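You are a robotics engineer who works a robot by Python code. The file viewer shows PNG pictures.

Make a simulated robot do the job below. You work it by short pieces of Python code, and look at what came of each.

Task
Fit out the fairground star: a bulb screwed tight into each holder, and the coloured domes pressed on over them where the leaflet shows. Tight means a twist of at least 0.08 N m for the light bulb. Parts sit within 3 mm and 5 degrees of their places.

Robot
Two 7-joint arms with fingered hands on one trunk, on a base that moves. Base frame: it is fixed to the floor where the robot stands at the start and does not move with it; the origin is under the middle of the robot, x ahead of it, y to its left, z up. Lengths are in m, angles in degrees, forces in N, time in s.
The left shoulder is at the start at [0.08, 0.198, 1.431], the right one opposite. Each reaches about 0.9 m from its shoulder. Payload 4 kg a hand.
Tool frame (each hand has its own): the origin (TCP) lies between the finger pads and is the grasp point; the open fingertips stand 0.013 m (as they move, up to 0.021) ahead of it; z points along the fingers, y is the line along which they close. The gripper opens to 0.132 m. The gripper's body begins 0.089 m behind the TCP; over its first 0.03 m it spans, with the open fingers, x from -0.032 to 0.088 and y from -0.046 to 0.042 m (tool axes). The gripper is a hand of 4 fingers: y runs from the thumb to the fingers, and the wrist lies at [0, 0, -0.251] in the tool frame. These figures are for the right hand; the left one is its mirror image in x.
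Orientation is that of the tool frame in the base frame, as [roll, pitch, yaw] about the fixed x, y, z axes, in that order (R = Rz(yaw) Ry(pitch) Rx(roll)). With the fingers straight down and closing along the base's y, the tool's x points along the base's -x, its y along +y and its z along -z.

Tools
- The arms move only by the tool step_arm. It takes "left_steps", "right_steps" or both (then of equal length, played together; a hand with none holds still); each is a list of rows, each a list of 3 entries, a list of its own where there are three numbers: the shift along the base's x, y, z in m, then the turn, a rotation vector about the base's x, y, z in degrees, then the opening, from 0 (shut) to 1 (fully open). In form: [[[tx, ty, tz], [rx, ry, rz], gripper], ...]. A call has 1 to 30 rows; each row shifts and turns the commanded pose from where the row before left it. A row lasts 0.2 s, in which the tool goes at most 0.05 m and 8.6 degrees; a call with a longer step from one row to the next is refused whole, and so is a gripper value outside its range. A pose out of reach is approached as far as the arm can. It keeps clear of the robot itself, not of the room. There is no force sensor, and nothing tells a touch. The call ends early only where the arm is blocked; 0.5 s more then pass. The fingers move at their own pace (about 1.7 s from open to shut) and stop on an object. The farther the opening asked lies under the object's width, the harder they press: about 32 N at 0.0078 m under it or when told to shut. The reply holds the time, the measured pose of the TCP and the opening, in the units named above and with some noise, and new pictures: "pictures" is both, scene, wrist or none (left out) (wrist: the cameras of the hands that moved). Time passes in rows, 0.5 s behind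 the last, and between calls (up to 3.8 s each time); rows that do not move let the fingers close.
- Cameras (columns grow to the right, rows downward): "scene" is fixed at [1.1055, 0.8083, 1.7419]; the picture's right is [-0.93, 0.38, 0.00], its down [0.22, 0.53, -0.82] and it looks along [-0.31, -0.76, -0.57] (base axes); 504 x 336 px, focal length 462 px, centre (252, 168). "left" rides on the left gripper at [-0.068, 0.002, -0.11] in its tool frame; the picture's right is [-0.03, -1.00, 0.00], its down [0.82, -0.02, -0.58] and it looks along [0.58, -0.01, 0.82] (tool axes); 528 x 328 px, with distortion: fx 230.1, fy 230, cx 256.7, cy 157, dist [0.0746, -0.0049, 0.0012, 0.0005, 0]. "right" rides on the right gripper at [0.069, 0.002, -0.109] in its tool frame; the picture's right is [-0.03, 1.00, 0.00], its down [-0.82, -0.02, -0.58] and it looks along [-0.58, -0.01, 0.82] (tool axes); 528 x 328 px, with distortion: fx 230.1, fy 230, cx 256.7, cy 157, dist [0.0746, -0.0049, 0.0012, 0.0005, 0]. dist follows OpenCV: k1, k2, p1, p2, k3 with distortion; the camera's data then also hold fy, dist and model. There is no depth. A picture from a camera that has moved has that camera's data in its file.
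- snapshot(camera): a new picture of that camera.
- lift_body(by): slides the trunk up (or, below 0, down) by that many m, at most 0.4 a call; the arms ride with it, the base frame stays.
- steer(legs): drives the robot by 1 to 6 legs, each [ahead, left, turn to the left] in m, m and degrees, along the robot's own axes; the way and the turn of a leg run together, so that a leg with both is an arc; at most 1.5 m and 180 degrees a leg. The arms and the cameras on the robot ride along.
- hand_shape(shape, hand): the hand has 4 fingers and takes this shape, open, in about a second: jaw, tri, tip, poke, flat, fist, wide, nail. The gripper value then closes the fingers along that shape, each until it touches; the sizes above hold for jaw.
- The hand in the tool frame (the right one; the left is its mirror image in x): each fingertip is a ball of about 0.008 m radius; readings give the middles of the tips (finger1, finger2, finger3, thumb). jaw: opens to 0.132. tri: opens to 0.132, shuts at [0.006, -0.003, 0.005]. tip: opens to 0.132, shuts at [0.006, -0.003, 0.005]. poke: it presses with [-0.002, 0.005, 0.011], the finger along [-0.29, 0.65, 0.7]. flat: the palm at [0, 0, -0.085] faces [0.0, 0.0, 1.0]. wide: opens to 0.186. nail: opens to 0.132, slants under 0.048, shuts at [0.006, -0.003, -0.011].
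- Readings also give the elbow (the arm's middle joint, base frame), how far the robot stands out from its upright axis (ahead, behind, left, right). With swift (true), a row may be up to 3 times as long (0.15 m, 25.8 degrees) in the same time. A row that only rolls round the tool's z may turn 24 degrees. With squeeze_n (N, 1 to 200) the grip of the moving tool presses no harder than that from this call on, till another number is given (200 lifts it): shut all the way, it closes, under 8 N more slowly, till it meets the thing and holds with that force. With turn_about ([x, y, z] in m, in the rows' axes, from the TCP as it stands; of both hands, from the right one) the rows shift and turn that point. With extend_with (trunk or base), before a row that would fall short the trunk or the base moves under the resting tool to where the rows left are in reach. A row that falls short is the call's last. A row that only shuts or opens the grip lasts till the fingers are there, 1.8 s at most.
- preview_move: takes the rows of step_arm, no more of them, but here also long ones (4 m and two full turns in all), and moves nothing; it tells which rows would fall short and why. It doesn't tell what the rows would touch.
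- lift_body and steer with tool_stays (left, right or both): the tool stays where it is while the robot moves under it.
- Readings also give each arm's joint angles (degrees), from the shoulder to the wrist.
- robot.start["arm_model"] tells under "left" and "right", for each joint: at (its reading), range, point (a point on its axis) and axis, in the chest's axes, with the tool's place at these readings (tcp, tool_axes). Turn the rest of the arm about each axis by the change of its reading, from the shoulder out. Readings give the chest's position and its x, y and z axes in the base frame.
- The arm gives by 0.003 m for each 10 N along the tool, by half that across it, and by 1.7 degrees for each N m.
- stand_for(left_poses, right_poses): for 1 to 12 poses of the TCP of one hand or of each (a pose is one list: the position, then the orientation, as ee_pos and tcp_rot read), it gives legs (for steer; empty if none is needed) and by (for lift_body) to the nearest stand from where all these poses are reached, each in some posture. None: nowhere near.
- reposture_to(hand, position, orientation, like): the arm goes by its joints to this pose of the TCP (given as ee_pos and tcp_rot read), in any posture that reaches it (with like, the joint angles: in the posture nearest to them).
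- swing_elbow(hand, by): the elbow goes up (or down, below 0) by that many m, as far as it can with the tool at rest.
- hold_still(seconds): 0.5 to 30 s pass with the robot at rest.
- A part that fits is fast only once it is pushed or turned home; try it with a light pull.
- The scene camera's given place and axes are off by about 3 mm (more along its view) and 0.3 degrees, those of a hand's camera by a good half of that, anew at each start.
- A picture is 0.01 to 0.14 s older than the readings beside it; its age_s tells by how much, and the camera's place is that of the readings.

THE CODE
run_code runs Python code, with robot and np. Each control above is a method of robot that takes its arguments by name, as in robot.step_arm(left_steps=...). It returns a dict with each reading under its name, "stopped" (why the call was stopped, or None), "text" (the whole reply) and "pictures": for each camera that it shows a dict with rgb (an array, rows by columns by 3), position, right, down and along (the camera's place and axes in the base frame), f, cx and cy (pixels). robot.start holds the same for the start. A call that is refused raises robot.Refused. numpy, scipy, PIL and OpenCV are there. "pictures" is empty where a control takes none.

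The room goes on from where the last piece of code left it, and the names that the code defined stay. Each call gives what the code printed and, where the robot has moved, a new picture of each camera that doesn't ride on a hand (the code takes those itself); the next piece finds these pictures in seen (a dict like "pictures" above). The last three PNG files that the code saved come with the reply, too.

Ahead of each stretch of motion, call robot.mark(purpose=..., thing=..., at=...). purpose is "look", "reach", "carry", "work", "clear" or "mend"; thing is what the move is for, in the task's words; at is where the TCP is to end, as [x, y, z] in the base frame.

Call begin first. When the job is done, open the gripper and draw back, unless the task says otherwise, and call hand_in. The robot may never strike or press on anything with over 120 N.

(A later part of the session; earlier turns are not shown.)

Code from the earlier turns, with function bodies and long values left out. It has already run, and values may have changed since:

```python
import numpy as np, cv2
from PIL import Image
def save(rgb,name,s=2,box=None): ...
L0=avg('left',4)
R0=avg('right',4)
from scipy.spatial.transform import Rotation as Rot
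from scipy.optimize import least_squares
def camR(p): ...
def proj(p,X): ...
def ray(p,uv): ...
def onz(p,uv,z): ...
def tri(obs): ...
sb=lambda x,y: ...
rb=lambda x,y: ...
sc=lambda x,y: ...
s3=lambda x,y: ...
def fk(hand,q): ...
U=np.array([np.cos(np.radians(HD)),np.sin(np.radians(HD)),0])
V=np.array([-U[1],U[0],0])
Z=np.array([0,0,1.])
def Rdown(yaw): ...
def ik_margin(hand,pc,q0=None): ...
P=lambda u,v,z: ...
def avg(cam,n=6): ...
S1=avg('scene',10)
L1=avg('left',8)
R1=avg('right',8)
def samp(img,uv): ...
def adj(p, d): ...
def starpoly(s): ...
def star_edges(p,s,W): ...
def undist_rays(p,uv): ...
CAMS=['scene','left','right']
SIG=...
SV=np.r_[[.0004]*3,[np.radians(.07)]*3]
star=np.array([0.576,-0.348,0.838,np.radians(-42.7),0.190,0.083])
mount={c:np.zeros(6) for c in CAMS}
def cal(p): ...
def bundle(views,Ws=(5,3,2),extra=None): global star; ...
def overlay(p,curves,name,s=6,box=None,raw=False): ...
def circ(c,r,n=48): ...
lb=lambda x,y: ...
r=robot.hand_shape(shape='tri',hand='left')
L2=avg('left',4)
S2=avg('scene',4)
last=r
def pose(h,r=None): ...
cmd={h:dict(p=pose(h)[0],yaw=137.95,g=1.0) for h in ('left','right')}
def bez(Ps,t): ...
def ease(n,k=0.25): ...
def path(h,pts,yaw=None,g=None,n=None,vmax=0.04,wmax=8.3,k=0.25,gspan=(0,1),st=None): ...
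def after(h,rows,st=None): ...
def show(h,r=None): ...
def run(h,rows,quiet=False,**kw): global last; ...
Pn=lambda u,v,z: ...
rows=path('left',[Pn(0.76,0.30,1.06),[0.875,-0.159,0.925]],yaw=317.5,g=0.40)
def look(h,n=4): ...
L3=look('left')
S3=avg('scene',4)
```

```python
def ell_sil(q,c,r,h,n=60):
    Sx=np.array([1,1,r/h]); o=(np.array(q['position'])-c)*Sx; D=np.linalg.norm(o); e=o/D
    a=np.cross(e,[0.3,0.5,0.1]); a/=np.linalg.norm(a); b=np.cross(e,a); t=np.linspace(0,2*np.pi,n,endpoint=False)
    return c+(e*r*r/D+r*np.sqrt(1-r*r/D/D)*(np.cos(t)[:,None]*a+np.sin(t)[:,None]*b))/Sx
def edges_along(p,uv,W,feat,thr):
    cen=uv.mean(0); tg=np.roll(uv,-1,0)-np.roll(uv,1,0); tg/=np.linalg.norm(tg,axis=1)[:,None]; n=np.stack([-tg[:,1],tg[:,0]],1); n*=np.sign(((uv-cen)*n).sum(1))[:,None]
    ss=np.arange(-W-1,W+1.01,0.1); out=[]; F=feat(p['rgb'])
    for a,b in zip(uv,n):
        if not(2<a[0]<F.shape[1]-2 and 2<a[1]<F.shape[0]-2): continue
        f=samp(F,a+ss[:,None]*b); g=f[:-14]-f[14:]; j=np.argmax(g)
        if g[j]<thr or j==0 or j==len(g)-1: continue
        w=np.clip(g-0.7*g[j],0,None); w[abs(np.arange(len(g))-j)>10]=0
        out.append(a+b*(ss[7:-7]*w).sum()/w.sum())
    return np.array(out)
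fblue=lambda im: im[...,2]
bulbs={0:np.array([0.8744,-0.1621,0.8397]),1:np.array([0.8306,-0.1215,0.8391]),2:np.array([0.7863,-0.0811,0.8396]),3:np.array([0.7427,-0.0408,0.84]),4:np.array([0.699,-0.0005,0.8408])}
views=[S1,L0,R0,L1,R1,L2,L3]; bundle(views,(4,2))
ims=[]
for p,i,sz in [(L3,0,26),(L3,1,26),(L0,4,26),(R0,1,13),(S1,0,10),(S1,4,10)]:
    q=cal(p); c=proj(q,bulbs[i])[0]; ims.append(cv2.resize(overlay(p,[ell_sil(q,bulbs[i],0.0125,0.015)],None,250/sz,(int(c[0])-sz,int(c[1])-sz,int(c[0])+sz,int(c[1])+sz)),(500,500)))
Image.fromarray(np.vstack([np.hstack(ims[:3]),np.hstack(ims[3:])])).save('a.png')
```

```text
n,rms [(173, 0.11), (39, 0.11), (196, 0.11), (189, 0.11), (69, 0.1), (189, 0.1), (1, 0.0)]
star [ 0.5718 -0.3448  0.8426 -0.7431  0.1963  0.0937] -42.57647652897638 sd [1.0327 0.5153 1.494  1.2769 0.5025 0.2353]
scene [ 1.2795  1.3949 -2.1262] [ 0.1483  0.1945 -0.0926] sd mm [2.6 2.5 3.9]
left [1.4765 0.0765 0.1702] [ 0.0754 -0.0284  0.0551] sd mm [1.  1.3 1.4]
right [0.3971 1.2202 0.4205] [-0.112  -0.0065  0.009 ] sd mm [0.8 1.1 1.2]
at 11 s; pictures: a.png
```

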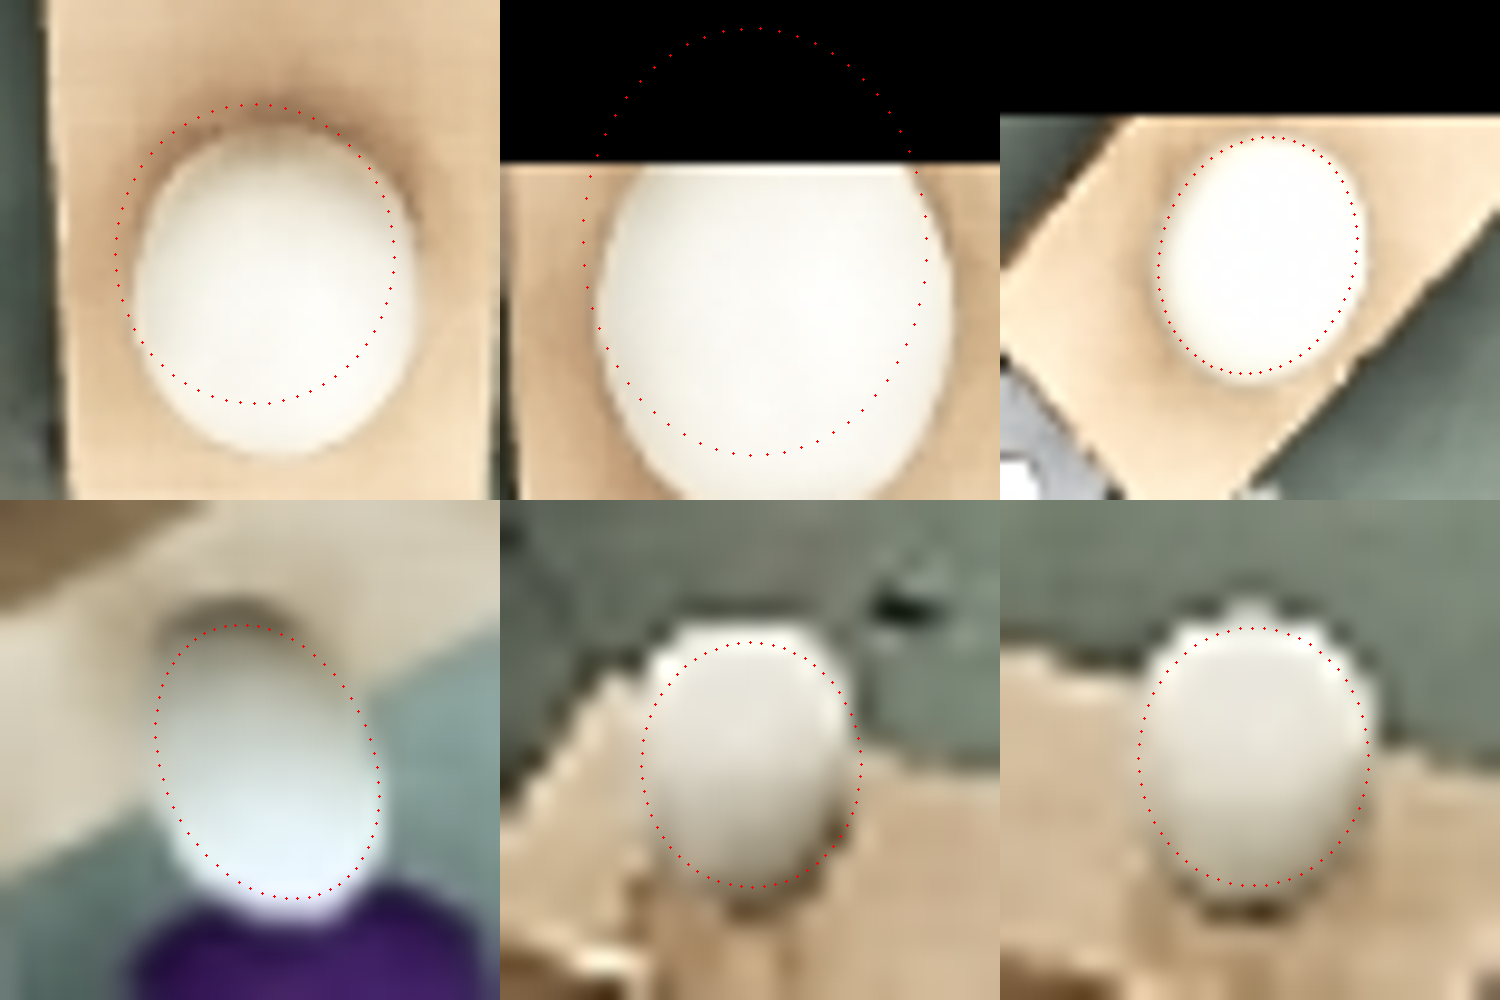

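```python
fsat=lambda im: (im[...,2]-0.55*im[...,0])*2
bshape=np.array([0.0127,0.017])
def bulb_edges(p,c,W):
    q=cal(p); uv=proj(q,ell_sil(q,c,*bshape,n=60 if p['cam']!='scene' else 24))
    return edges_along(p,uv,W,fblue,18)
def ell_res(q,D,c,r,h):
    Sx=np.array([1,1,r/h]); d=(D@camR(q))*Sx; d/=np.linalg.norm(d,axis=1)[:,None]; o=(c-q['position'])*Sx
    return (np.linalg.norm(np.cross(d,o),axis=1)-r)/np.linalg.norm(c-q['position'])*q['f']
rack=np.array([0.876,-0.162,0.842,np.radians(137.4),0.06])
def rackpos(k,i): return np.array([k[0]+i*k[4]*np.cos(k[3]),k[1]+i*k[4]*np.sin(k[3]),k[2]])
rob=lambda o,s=0.3: np.sign(o)*np.sqrt(2*s**2*(np.sqrt(1+(o/s)**2)-1))
def bundle(views,Ws=(4,2),verbose=True):
    global star,rack,bshape
    for W in Ws:
        E=[star_edges(cal(p),star,W) for p in views]
        D=[undist_rays(p,e[:,1:]) if len(e)>3 else None for p,e in zip(views,E)]
        B=[]
        for vi,p in enumerate(views):
            for i in p.get('bulbs',[]):
                e=bulb_edges(p,rackpos(rack,i),W if p['cam']=='left' else min(W,1.5))
                if len(e)>5: B.append((vi,i,undist_rays(p,e)))
        N=13
        def res(x,split=False):
            s=x[:6]; Pn=starpoly(s); out=[];pr=[x[N:]]; Q=[]
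            for i,p in enumerate(views):
                ci=CAMS.index(p['cam']); dv=x[N+18+6*i:N+24+6*i]
                q=adj(p,x[N+6*ci:N+6+6*ci]*SIG[p['cam']]+dv*SV*(p['cam']!='scene')); Q.append(q)
                if D[i] is None: out.append(np.zeros(0)); continue
                k=E[i][:,0].astype(int); R=camR(q)
                A=(Pn[k]-q['position'])@R.T; Bq=(Pn[(k+1)%10]-q['position'])@R.T
                n=np.cross(A,Bq); n/=np.linalg.norm(n[:,:2],axis=1)[:,None]
                out.append((n*D[i]/D[i][:,2:]).sum(1)*p['f'])
            ob=[ell_res(Q[vi],d,rackpos(x[6:11],i),x[11],x[12]) for vi,i,d in B]
            if split: return out,ob
            return np.r_[rob(np.concatenate(out))/0.7,rob(np.concatenate(ob))/1.0,np.concatenate(pr)]
        x0=np.r_[star,rack,bshape,np.concatenate([mount[c]/SIG[c] for c in CAMS]),np.concatenate([p.get('dv',np.zeros(6))/SV for p in views])]
        sol=least_squares(res,x0,x_scale=np.r_[[1e-3]*N,np.ones(len(x0)-N)],max_nfev=15); x=sol.x; star=x[:6]; rack=x[6:11]; bshape=x[11:13]
        for i,c in enumerate(CAMS): mount[c]=x[N+6*i:N+6+6*i]*SIG[c]
        for i,p in enumerate(views): p['dv']=x[N+18+6*i:N+24+6*i]*SV*(p['cam']!='scene')
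    sd=np.sqrt(np.diag(np.linalg.inv(sol.jac.T@sol.jac))); a,b=res(x,True)
    if verbose:
        print('n,rms',[(len(o),round(float(np.std(o)),2)) for o in a if len(o)]); print('bulbs',[(k[0],k[1],len(o),round(float(np.median(abs(o))),2)) for k,o in zip(B,b)])
    print('star',star,np.degrees(star[3]),'sd',(sd[:6]*1000).round(1)); print('rack',rack,'shape',bshape*1000,'sd',(sd[6:13]*1000).round(1))
    for i,c in enumerate(CAMS): print(c,mount[c][:3]*1000,np.degrees(mount[c][3:]),'sd mm',(sd[N+6*i:N+3+6*i]*SIG[c][:3]*1000).round(1))
S1['bulbs']=[0,1,2,3,4]; L0['bulbs']=[4]; R0['bulbs']=[0,1,2]; L3['bulbs']=[0,1]
bundle(views,(5,3,2,1.5))
ims=[]
for p,i,sz in [(L3,0,26),(L3,1,26),(L0,4,26),(R0,1,13),(S1,0,10),(S1,4,10)]:
    q=cal(p); c=proj(q,rackpos(rack,i))[0]; ims.append(cv2.resize(overlay(p,[ell_sil(q,rackpos(rack,i),*bshape)],None,250/sz,(int(c[0])-sz,int(c[1])-sz,int(c[0])+sz,int(c[1])+sz)),(500,500)))
Image.fromarray(np.vstack([np.hstack(ims[:3]),np.hstack(ims[3:])])).save('a.png')
tips=L3['tcp']+L3['tips']@L3['R'].T
overlay(L3,[ell_sil(cal(L3),t,0.008,0.008) for t in tips],'b.png',8,(160,70,360,200));
```

```text
n,rms [(175, 0.11), (39, 0.1), (196, 0.12), (189, 0.11), (69, 0.1), (189, 0.11), (7, 0.06)]
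bulbs [(0, 0, 22, 0.32), (0, 1, 24, 0.26), (0, 2, 24, 0.24), (0, 3, 24, 0.28), (0, 4, 24, 0.27), (1, 4, 60, 0.11), (2, 0, 55, 0.17), (2, 1, 55, 0.13), (2, 2, 51, 0.17), (6, 0, 52, 0.21), (6, 1, 42, 0.08)]
star [ 0.5732 -0.3449  0.8414 -0.7438  0.197   0.094 ] -42.61920752616104 sd [0.4 0.4 1.3 1.2 0.3 0.2]
rack [ 0.8763 -0.1626  0.8409  2.3958  0.0598] shape [12.9908 14.9382] sd [0.5 0.5 1.5 2.8 0.2 0.1 0.5]
scene [ 0.8273  2.7512 -4.9272] [ 0.1543  0.1568 -0.0729] sd mm [2.4 2.3 2.9]
left [ 0.9637 -1.4827 -1.318 ] [ 0.1014 -0.1065  0.0729] sd mm [0.6 0.9 1.1]
right [0.569  1.6095 0.8404] [-0.1087 -0.0204  0.04  ] sd mm [0.8 1.  1.1]
at 11 s; pictures: a.png, b.png
```

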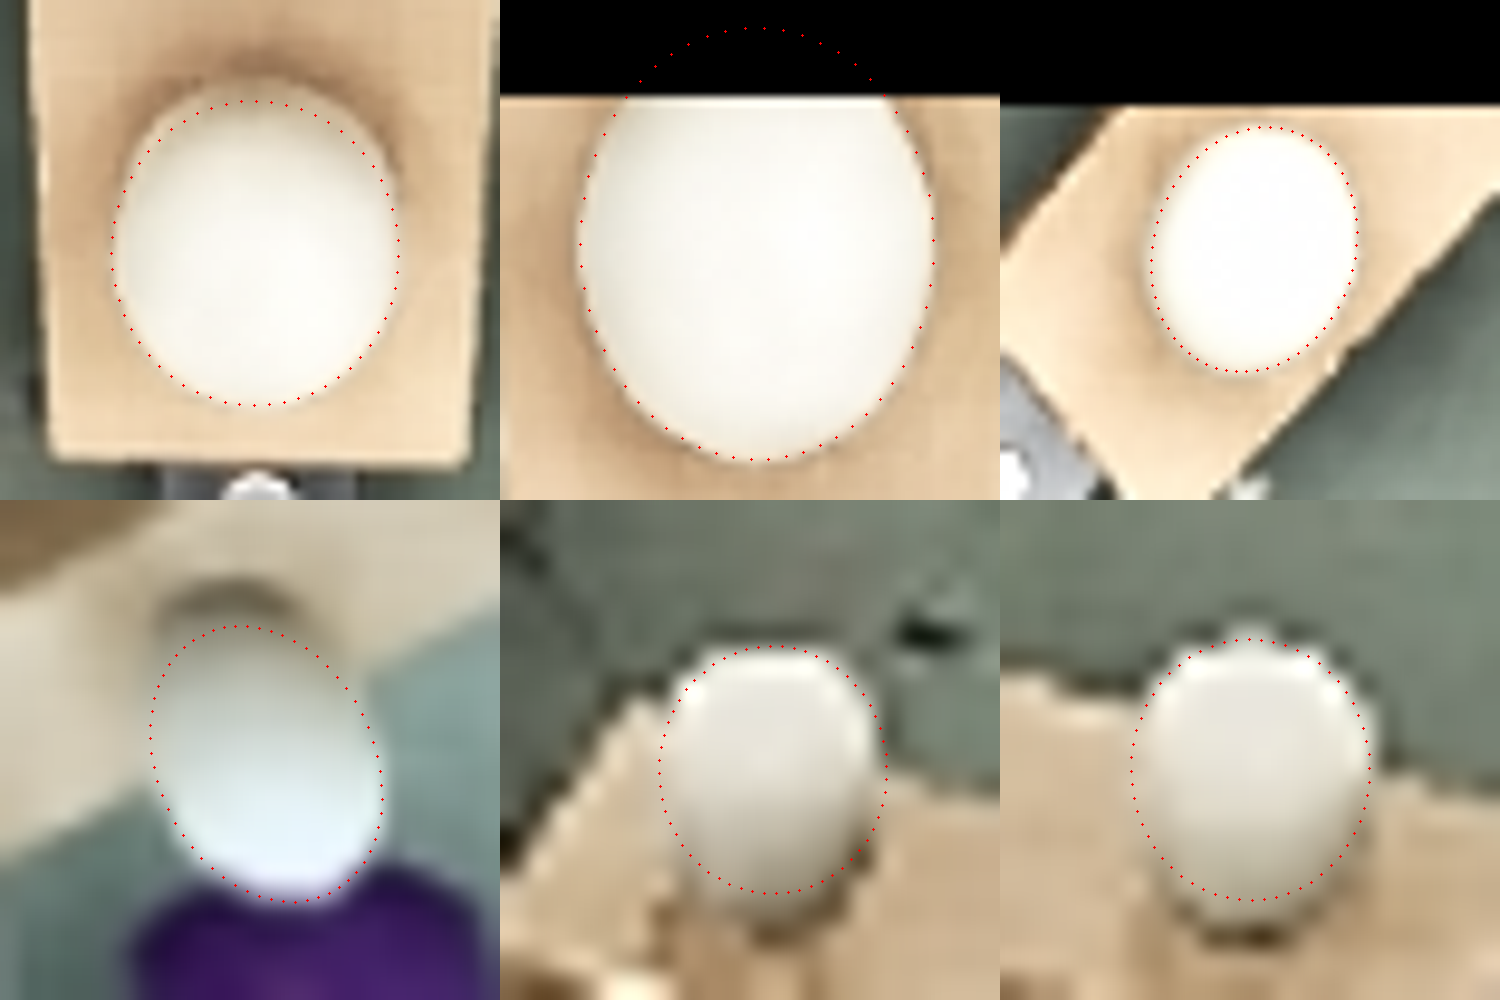

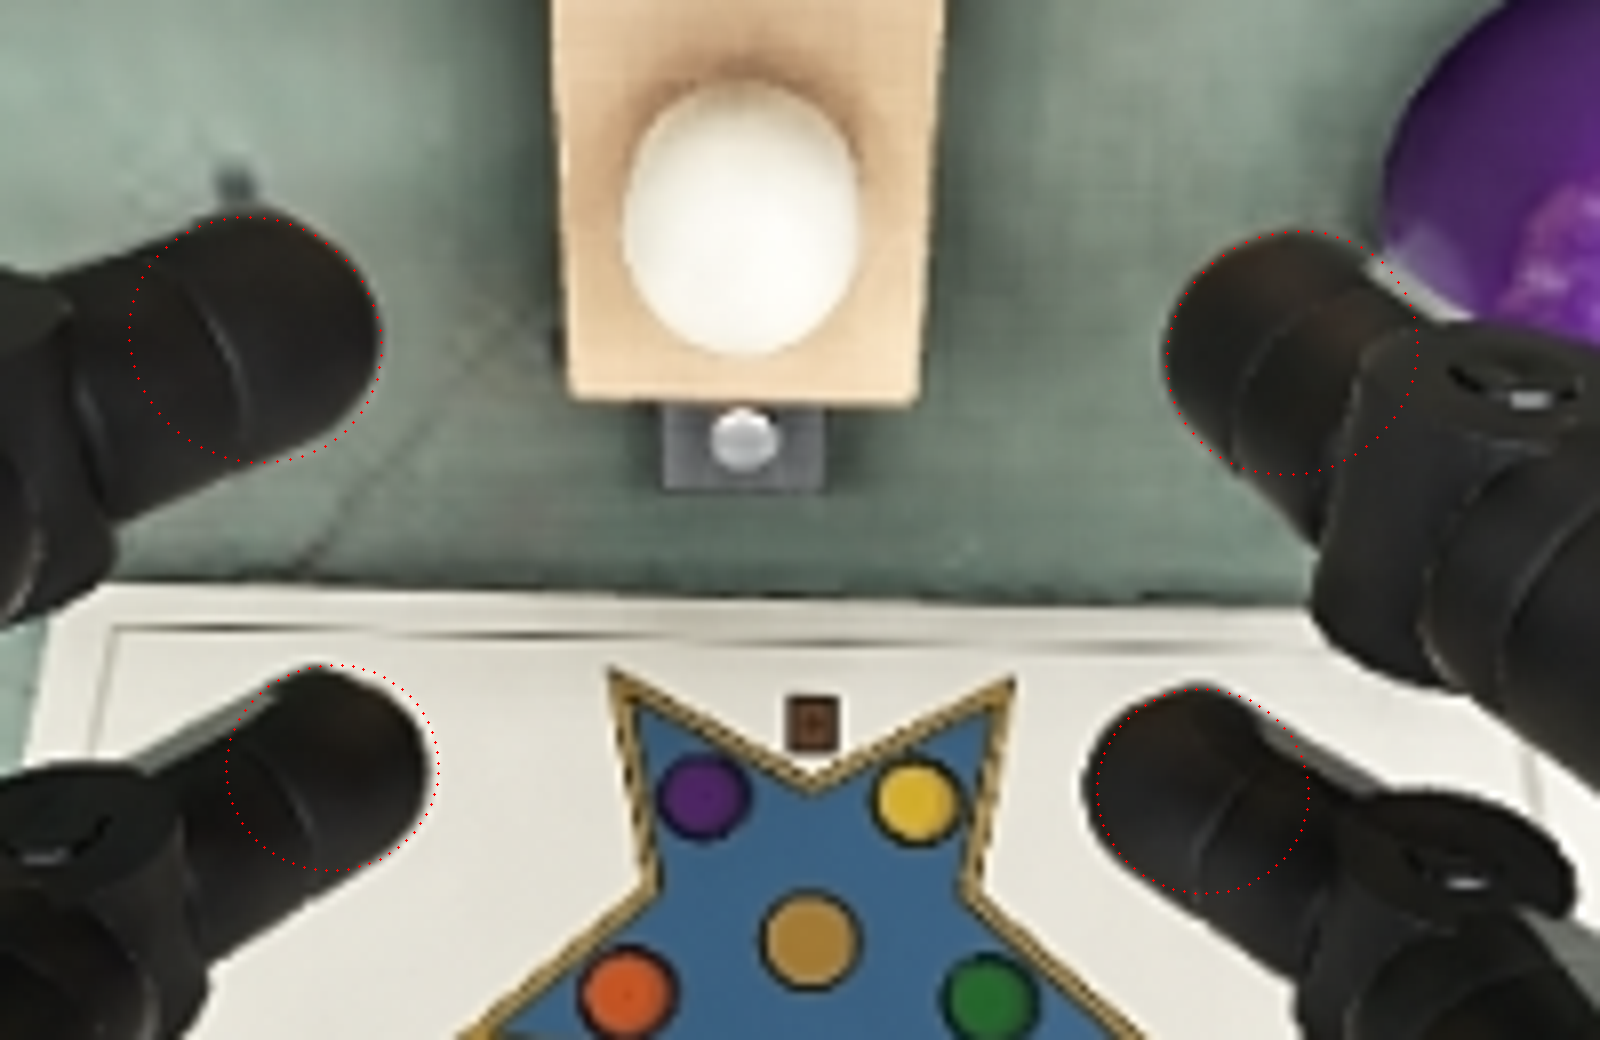

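```python
def sync(h,k=1.0):
    p,R=pose(h); cmd[h]['p']=cmd[h]['p']+k*(p-cmd[h]['p'])
sync('left',0.8)
zero=lambda g,n=1:[[[0.,0.,0.],[0.,0.,0.],float(g)] for i in range(n)]
rows=path('left',[[0.8762,-0.1625,0.89],[0.8762,-0.1625,0.8442]],g=0.2,n=6,k=0.4,gspan=(0,0.7))
run('left',rows+zero(0.2)+zero(0.0),squeeze_n=15)
L4=look('left'); save(L4['rgb'],'a.png',5,(120,50,400,280))
```

```text
t 13.7 stopped None | pos [ 0.8758 -0.1628  0.8428] err mm [-0.4 -0.3 -1.4] rot [180.0, -0.2, -42.3] yaw cmd -42.5 w 0.0
  q [14.2, 16.1, 3.6, 71.5, 144.2, 110.7, 39.6] chest [0.2924, -0.0507, 1.4326] 
  tips [[-0.018, 0.0054, 0.0042], [0.0176, 0.0064, 0.0052], [0.0178, -0.0059, 0.0051], [-0.0189, -0.0048, 0.0044]]
at 14 s; pictures: scene, a.png
```

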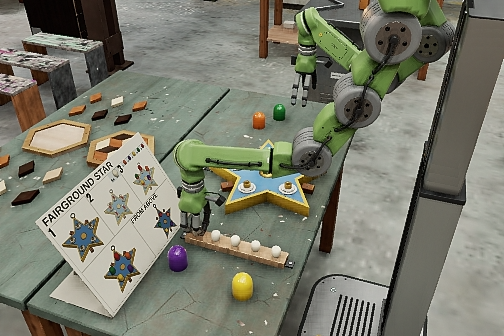

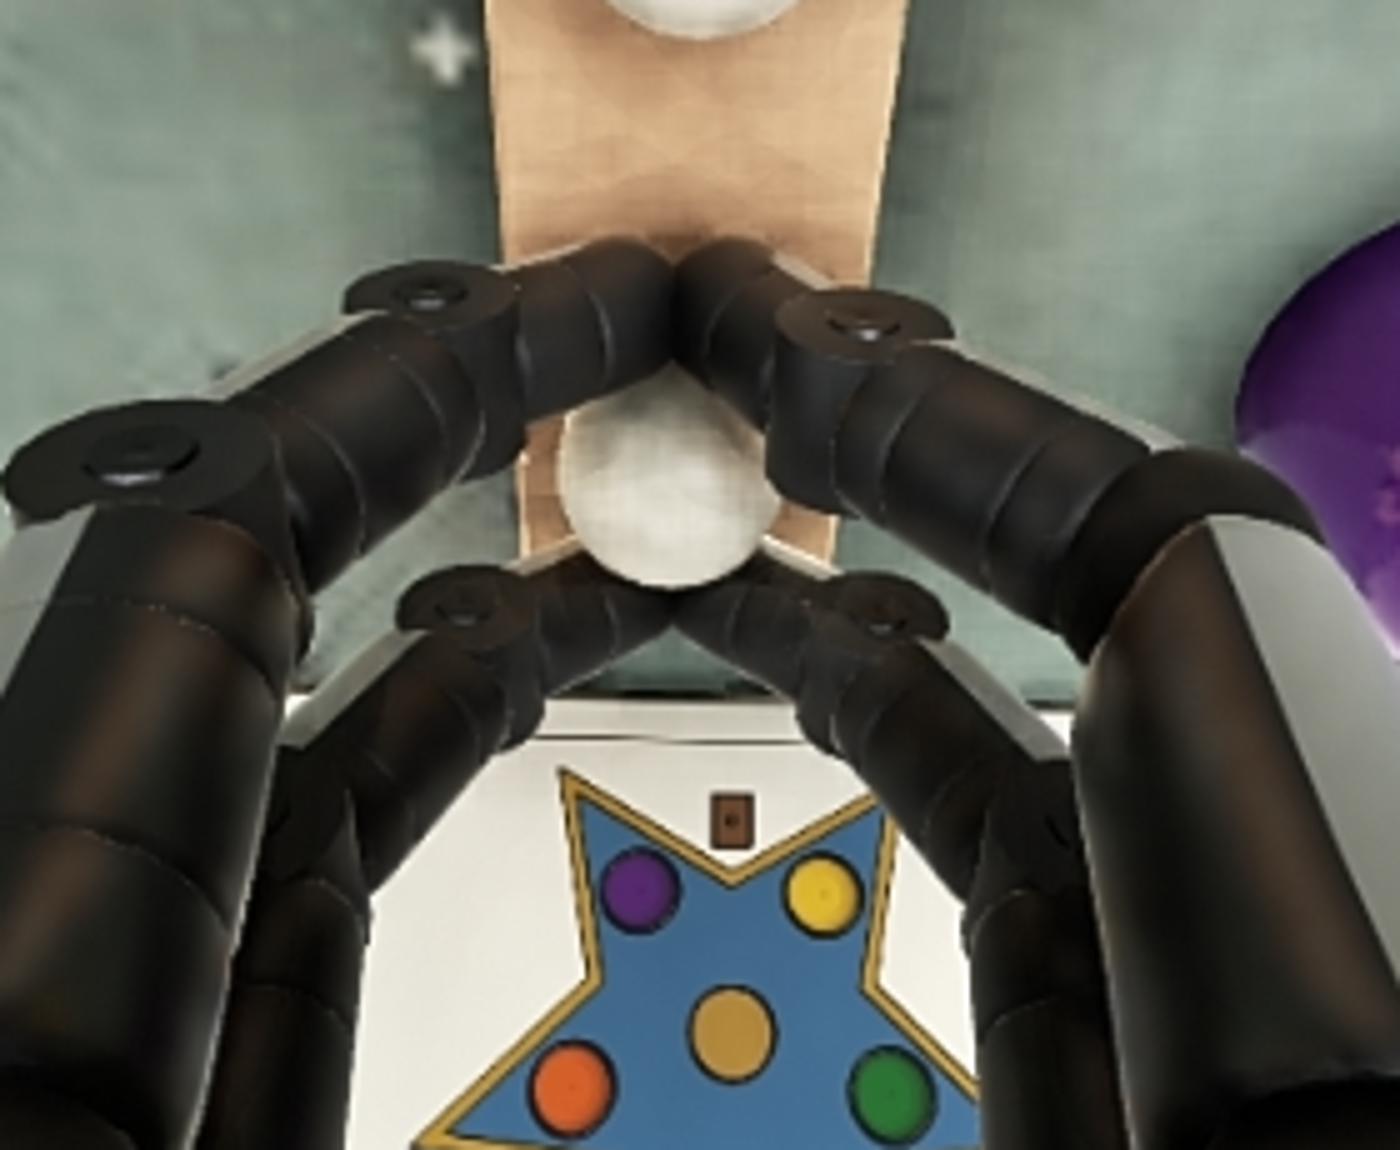

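```python
robot.mark(purpose='carry',thing='first bulb',at=[0.655,-0.421,0.90])
rows=path('left',[cmd['left']['p']+[0,0,0.045]],n=5,k=0.5)
run('left',rows)
L5=look('left'); save(L5['rgb'],'a.png',5,(120,50,400,280))
S5=avg('scene',8); save(S5['rgb'],'b.png',14,(160,190,240,260))
```

```text
t 15.0 stopped None | pos [ 0.8753 -0.1626  0.8882] err mm [-0.9 -0.1 -1. ] rot [180.0, -0.3, -42.3] yaw cmd -42.5 w 0.0
  q [14.2, 13.3, 8.9, 77.0, 137.7, 122.5, 33.1] chest [0.2924, -0.0507, 1.4326] 
  tips [[-0.018, 0.0054, 0.0042], [0.0182, 0.0051, 0.0046], [0.0179, -0.0053, 0.0054], [-0.0191, -0.0051, 0.0049]]
at 15 s; pictures: scene, a.png, b.png
```

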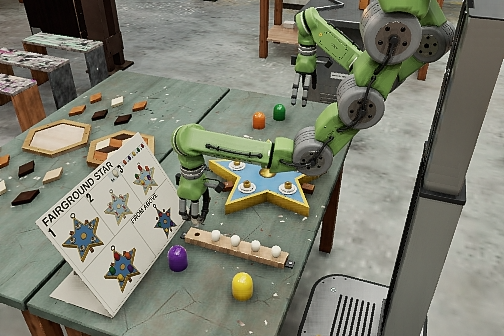

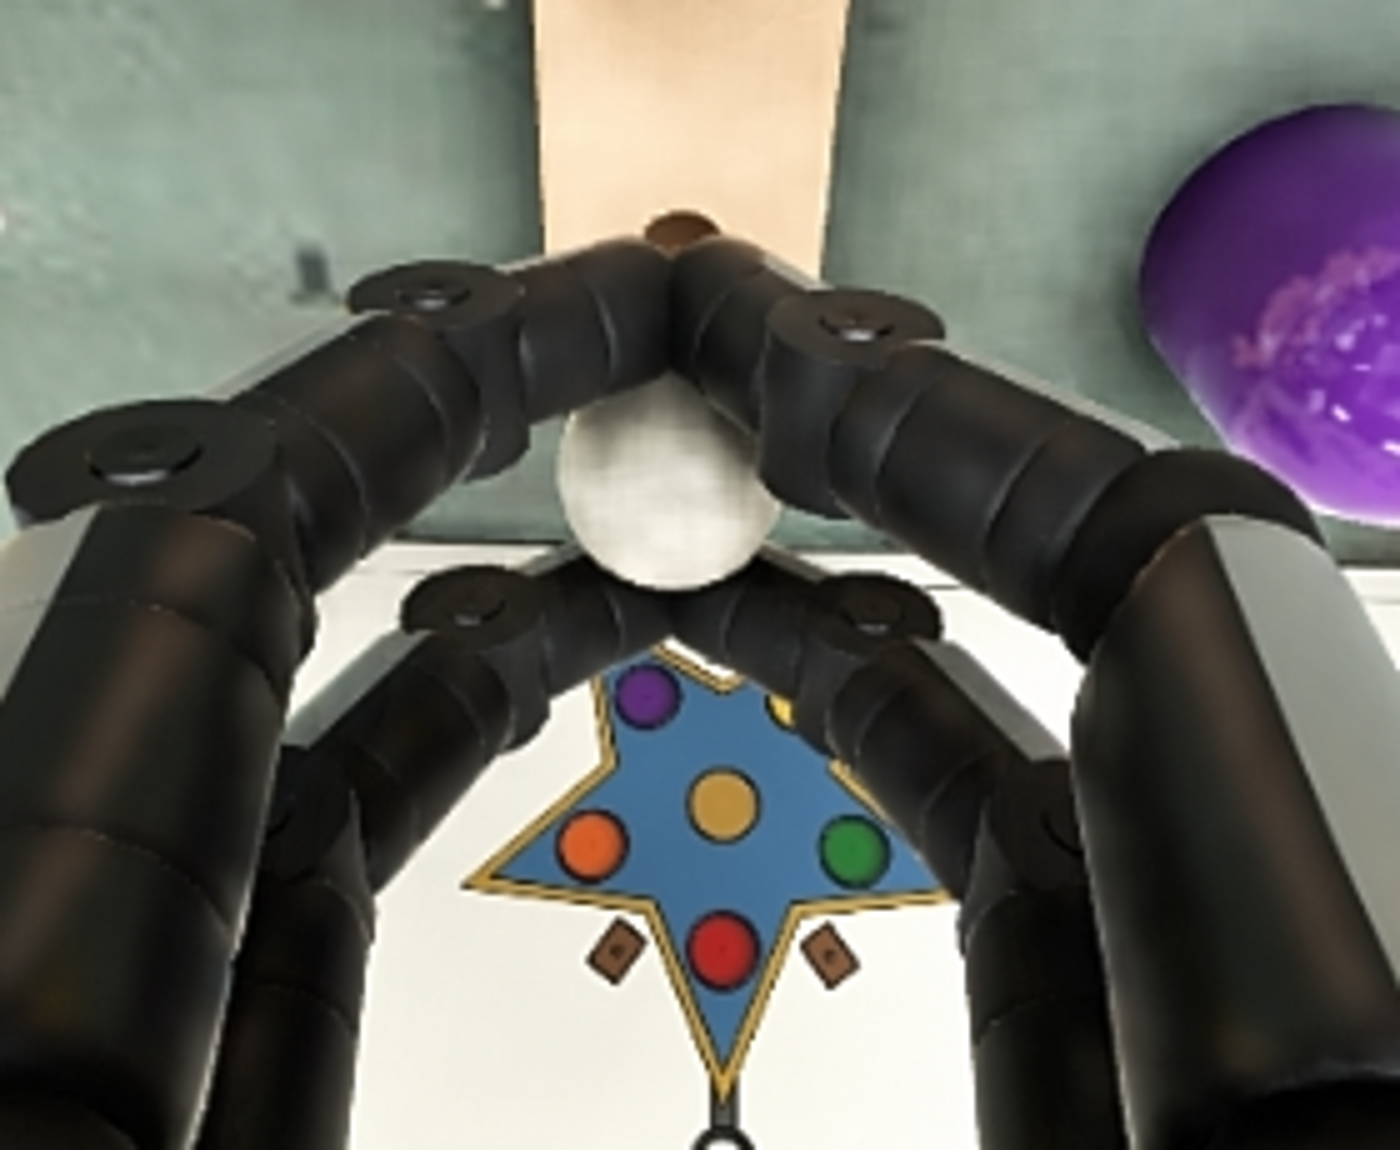

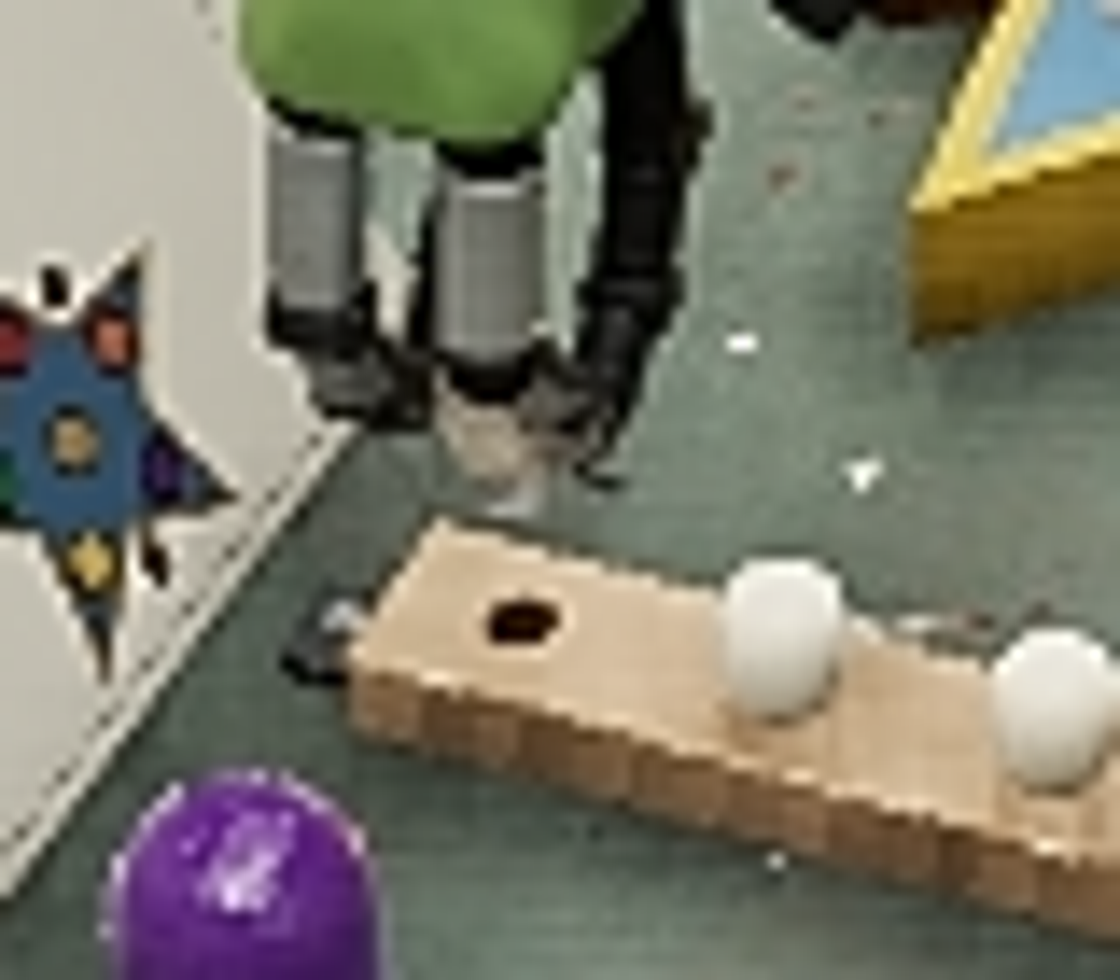

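```python
def inhand_bulb(p,h=0.017,c0=None,r=0.013,ret=False):
    q=cal(p); c=p['tcp']+p['R']@np.array([0,0,0.004]) if c0 is None else c0
    for W in (4,2,1.5):
        uv=proj(q,ell_sil(q,c,r,h,120)); cen=uv.mean(0)
        e=edges_along(p,uv,W,fblue,25); e=e[e[:,1]>cen[1]-3]
        D=undist_rays(p,e)
        s=least_squares(lambda x:np.r_[rob(ell_res(q,D,x,r,h),0.2)],c,x_scale=1e-3); c=s.x
    return c,p['R'].T@(c-p['tcp']),np.median(abs(ell_res(q,D,c,r,h))),len(e)
for p in (L4,L5): print(inhand_bulb(p))
q=cal(S5)
def zon(q,uv,xy):
    o,d=ray(q,uv); t=((np.array(xy)-o[:2])@d[:2])/(d[:2]@d[:2]); return o+t*d
print('hole',zon(q,(160+523/14,190+622/14),rack[:2]),'base bottom',zon(q,(160+515/14,190+500/14),rack[:2]))
NAMES=['red','green','yellow','purple','orange']
Rh=0.112
def holder(i,z=0.864): a=star[3]+i*2*np.pi/5; return np.array([star[0]+Rh*np.cos(a),star[1]+Rh*np.sin(a),z])
def holder_curves(i,zm=0.864): return [circ(holder(i,zm),0.011),circ(holder(i,zm),0.007),circ(holder(i,star[2]+0.002),0.028,72),circ(holder(i,star[2]+0.008),0.020,72)]
ims=[]
for p,i,sz in [(R0,3,26),(L1,0,26),(R1,4,26),(R0,2,22),(L1,1,22),(R1,3,36)]:
    q=cal(p); c=proj(q,holder(i,0.85))[0]; ims.append(cv2.resize(overlay(p,holder_curves(i),None,250/sz,(int(c[0])-sz,int(c[1])-sz,int(c[0])+sz,int(c[1])+sz)),(500,500)))
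Image.fromarray(np.vstack([np.hstack(ims[:3]),np.hstack(ims[3:])])).save('a.png')
```

```text
(array([ 0.874 , -0.162 ,  0.8421]), array([-0.0018,  0.0006,  0.0007]), np.float64(0.15327223576421042), 55)
(array([ 0.8741, -0.1615,  0.8882]), array([-0.0016, -0.0001,  0.    ]), np.float64(0.14223271841976748), 56)
hole [ 0.8763 -0.1626  0.823 ] base bottom [ 0.8758 -0.1625  0.8565]
at 15 s; pictures: a.png
```

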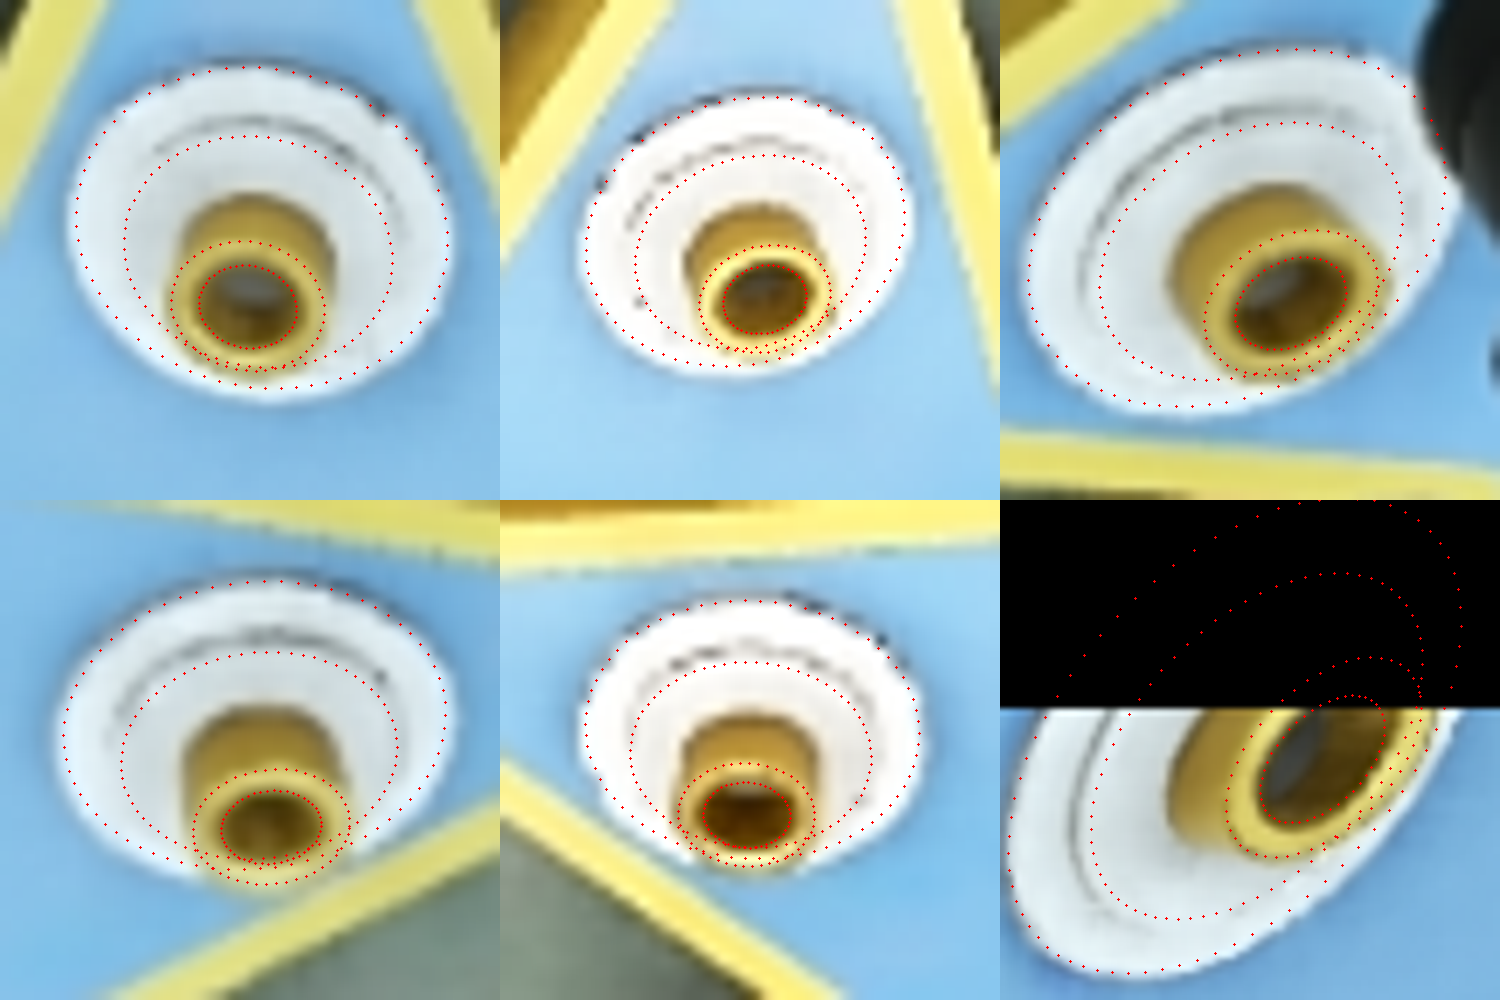

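```python
H0=holder(0); print(H0)
robot.mark(purpose='carry',thing='first bulb',at=[float(H0[0]),float(H0[1]),0.897])
sync('left',0.5)
c=cmd['left']['p']
rows=path('left',[c+[0,0,0.06],[H0[0],H0[1],0.975],[H0[0],H0[1],0.909]],yaw=400,vmax=0.035)
print(len(rows),robot.preview_move(left_steps=rows)['text'])
run('left',rows)
L6=look('left'); save(L6['rgb'],'a.png',2.5)
S6=avg('scene',8); save(S6['rgb'],'b.png',14,(200,115,280,185))
```

```text
[ 0.6556 -0.4207  0.864 ]
15 every row is in reach
left fingertips at the last pose, as now bent (base frame): [[0.646, -0.437, 0.904], [0.673, -0.413, 0.904], [0.666, -0.405, 0.904], [0.639, -0.43, 0.904]]
t 19.1 stopped None | pos [ 0.6573 -0.4196  0.9078] err mm [ 1.7  1.1 -1.2] rot [-179.8, -0.1, 40.1] yaw cmd 40.0 w 0.0
  q [-27.5, 28.5, -1.2, 70.9, 137.9, 121.9, 157.6] chest [0.2915, -0.05, 1.434] 
  tips [[-0.018, 0.0054, 0.0042], [0.0182, 0.0051, 0.0046], [0.0179, -0.0053, 0.0054], [-0.0191, -0.0051, 0.0049]]
at 19 s; pictures: scene, a.png, b.png
```

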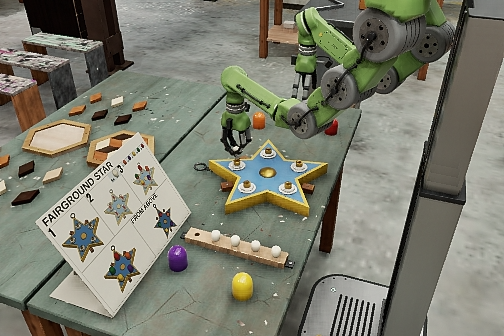

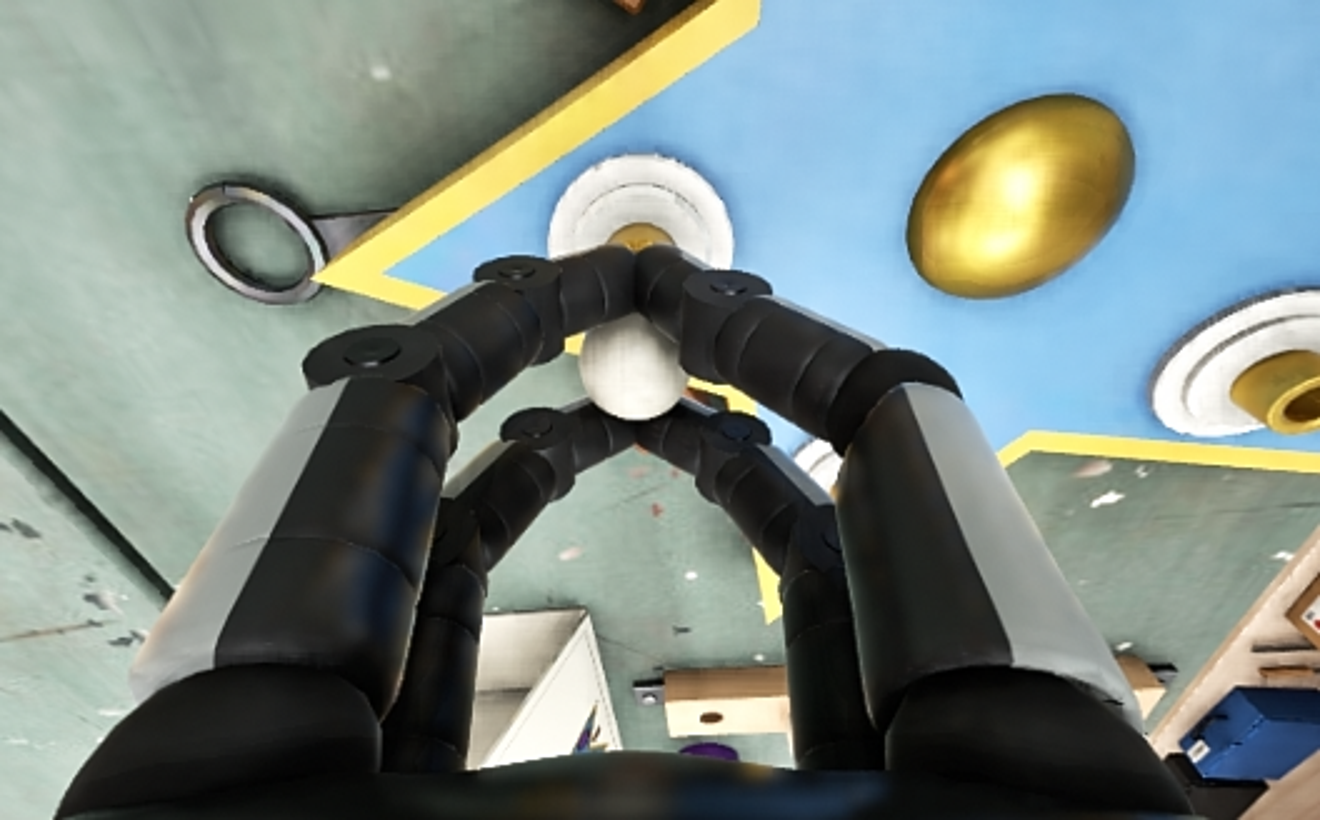

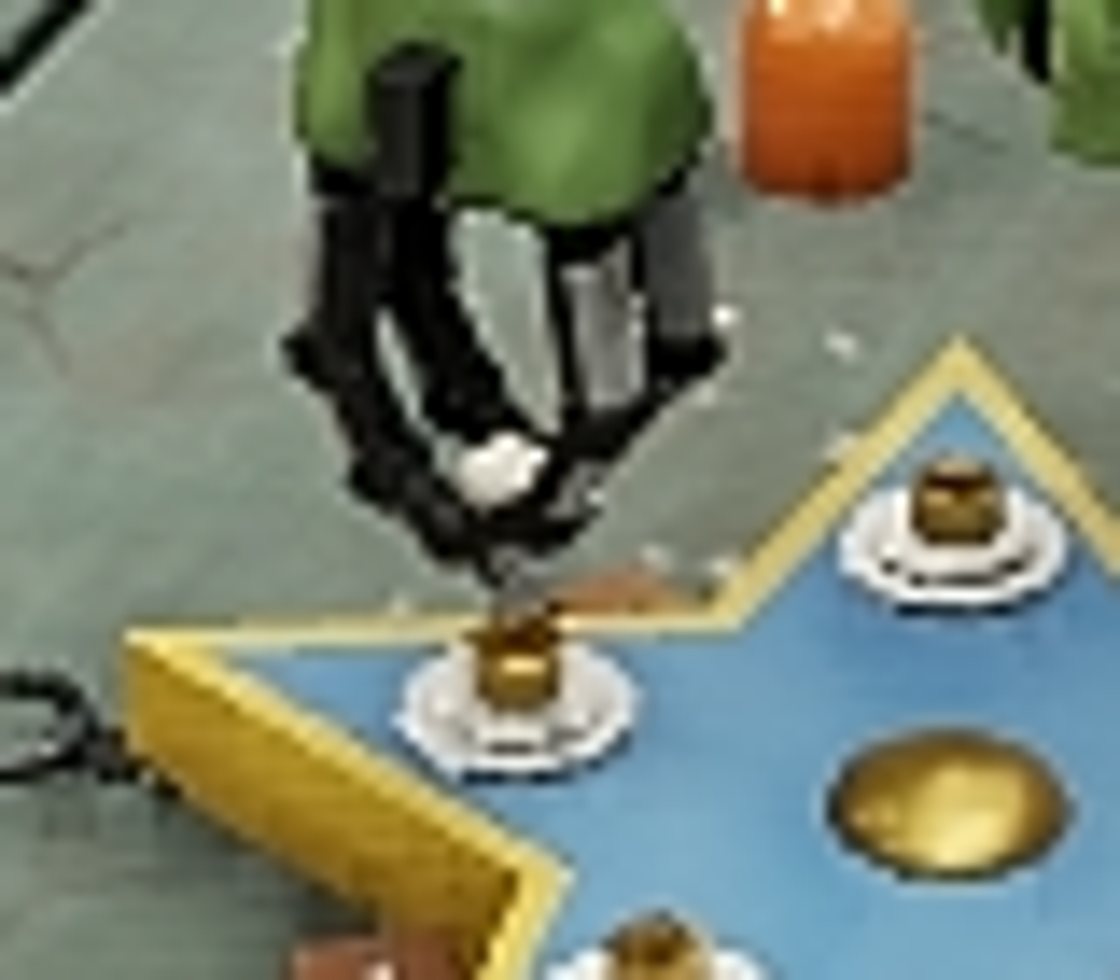

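```python
views.append(L6); bundle(views,(4,2,1.5))
def locate(p,Ws=(5,2.5,1.5)):
    # pose of this view from the star's edges alone (mount and star fixed)
    p['dv']=p.get('dv',np.zeros(6))
    for W in Ws:
        E=star_edges(cal(p),star,W)
        if len(E)<6: print('no edges'); return
        D=undist_rays(p,E[:,1:]); k=E[:,0].astype(int); Pp=starpoly(star)
        def res(x,raw=False):
            q=adj(p,mount[p['cam']]+x*SV*1.5); R=camR(q)
            n=np.cross((Pp[k]-q['position'])@R.T,(Pp[(k+1)%10]-q['position'])@R.T); n/=np.linalg.norm(n[:,:2],axis=1)[:,None]
            o=(n*D/D[:,2:]).sum(1)*p['f']
            return o if raw else np.r_[rob(o)/0.3,x]
        s=least_squares(res,p['dv']/SV/1.5); p['dv']=s.x*SV*1.5
    p['fit']=(len(E),round(float(np.std(res(s.x,True))),2),sorted(set(k.tolist())))
def true_tcp(p):
    a=adj(p,mount[p['cam']]); b=cal(p); dR=camR(b).T@camR(a)
    return b['position']+dR@(p['tcp']-a['position']),dR@p['R']
def report(p,target,d=0.0):
    t,R=true_tcp(p); e=Rot.from_matrix(R).as_euler('xyz',degrees=True)
    x=t+R@np.array([0,0,d])
    print('  vis tcp',t,'rot',e.round(2),'vs reading mm',((t-p['tcp'])*1000).round(1),'| point-target mm',((x-target)*1000).round(1),p.get('fit'))
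    return t,R
locate(L6); H0=holder(0,0.865); report(L6,H0,0.0317)
print(inhand_bulb(L6))
overlay(L6,holder_curves(0,0.865),'a.png',14,(210,50,305,125));
```

```text
n,rms [(175, 0.11), (41, 0.1), (196, 0.12), (189, 0.11), (69, 0.11), (189, 0.11), (7, 0.11), (48, 0.14)]
bulbs [(0, 0, 22, 0.32), (0, 1, 24, 0.28), (0, 2, 24, 0.24), (0, 3, 24, 0.26), (0, 4, 24, 0.25), (1, 4, 60, 0.11), (2, 0, 55, 0.15), (2, 1, 55, 0.13), (2, 2, 51, 0.16), (6, 0, 54, 0.23), (6, 1, 42, 0.09)]
star [ 0.5732 -0.3451  0.8415 -0.7439  0.197   0.094 ] -42.621802396705085 sd [0.3 0.3 1.3 1.1 0.3 0.2]
rack [ 0.8765 -0.1626  0.841   2.3976  0.0597] shape [12.9754 14.9389] sd [0.5 0.5 1.5 2.7 0.1 0.1 0.5]
scene [ 0.7146  2.6947 -5.1303] [ 0.1595  0.1566 -0.0763] sd mm [2.4 2.3 2.9]
left [ 1.371  -1.6418 -1.1099] [ 0.0861 -0.1148  0.0338] sd mm [0.5 0.9 1.1]
right [0.352  1.7066 0.669 ] [-0.1133 -0.0203  0.0409] sd mm [0.8 1.  1.1]
  vis tcp [ 0.6574 -0.4193  0.907 ] rot [-179.85   -0.06   40.1 ] vs reading mm [ 0.1  0.3 -0.8] | point-target mm [ 1.8  1.8 10.3] (48, 0.08, [0, 1, 2, 3, 9])
(array([ 0.6548, -0.423 ,  0.909 ]), array([-0.004 ,  0.001 , -0.0012]), np.float64(0.10521822098431158), 49)
at 19 s; pictures: a.png
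```

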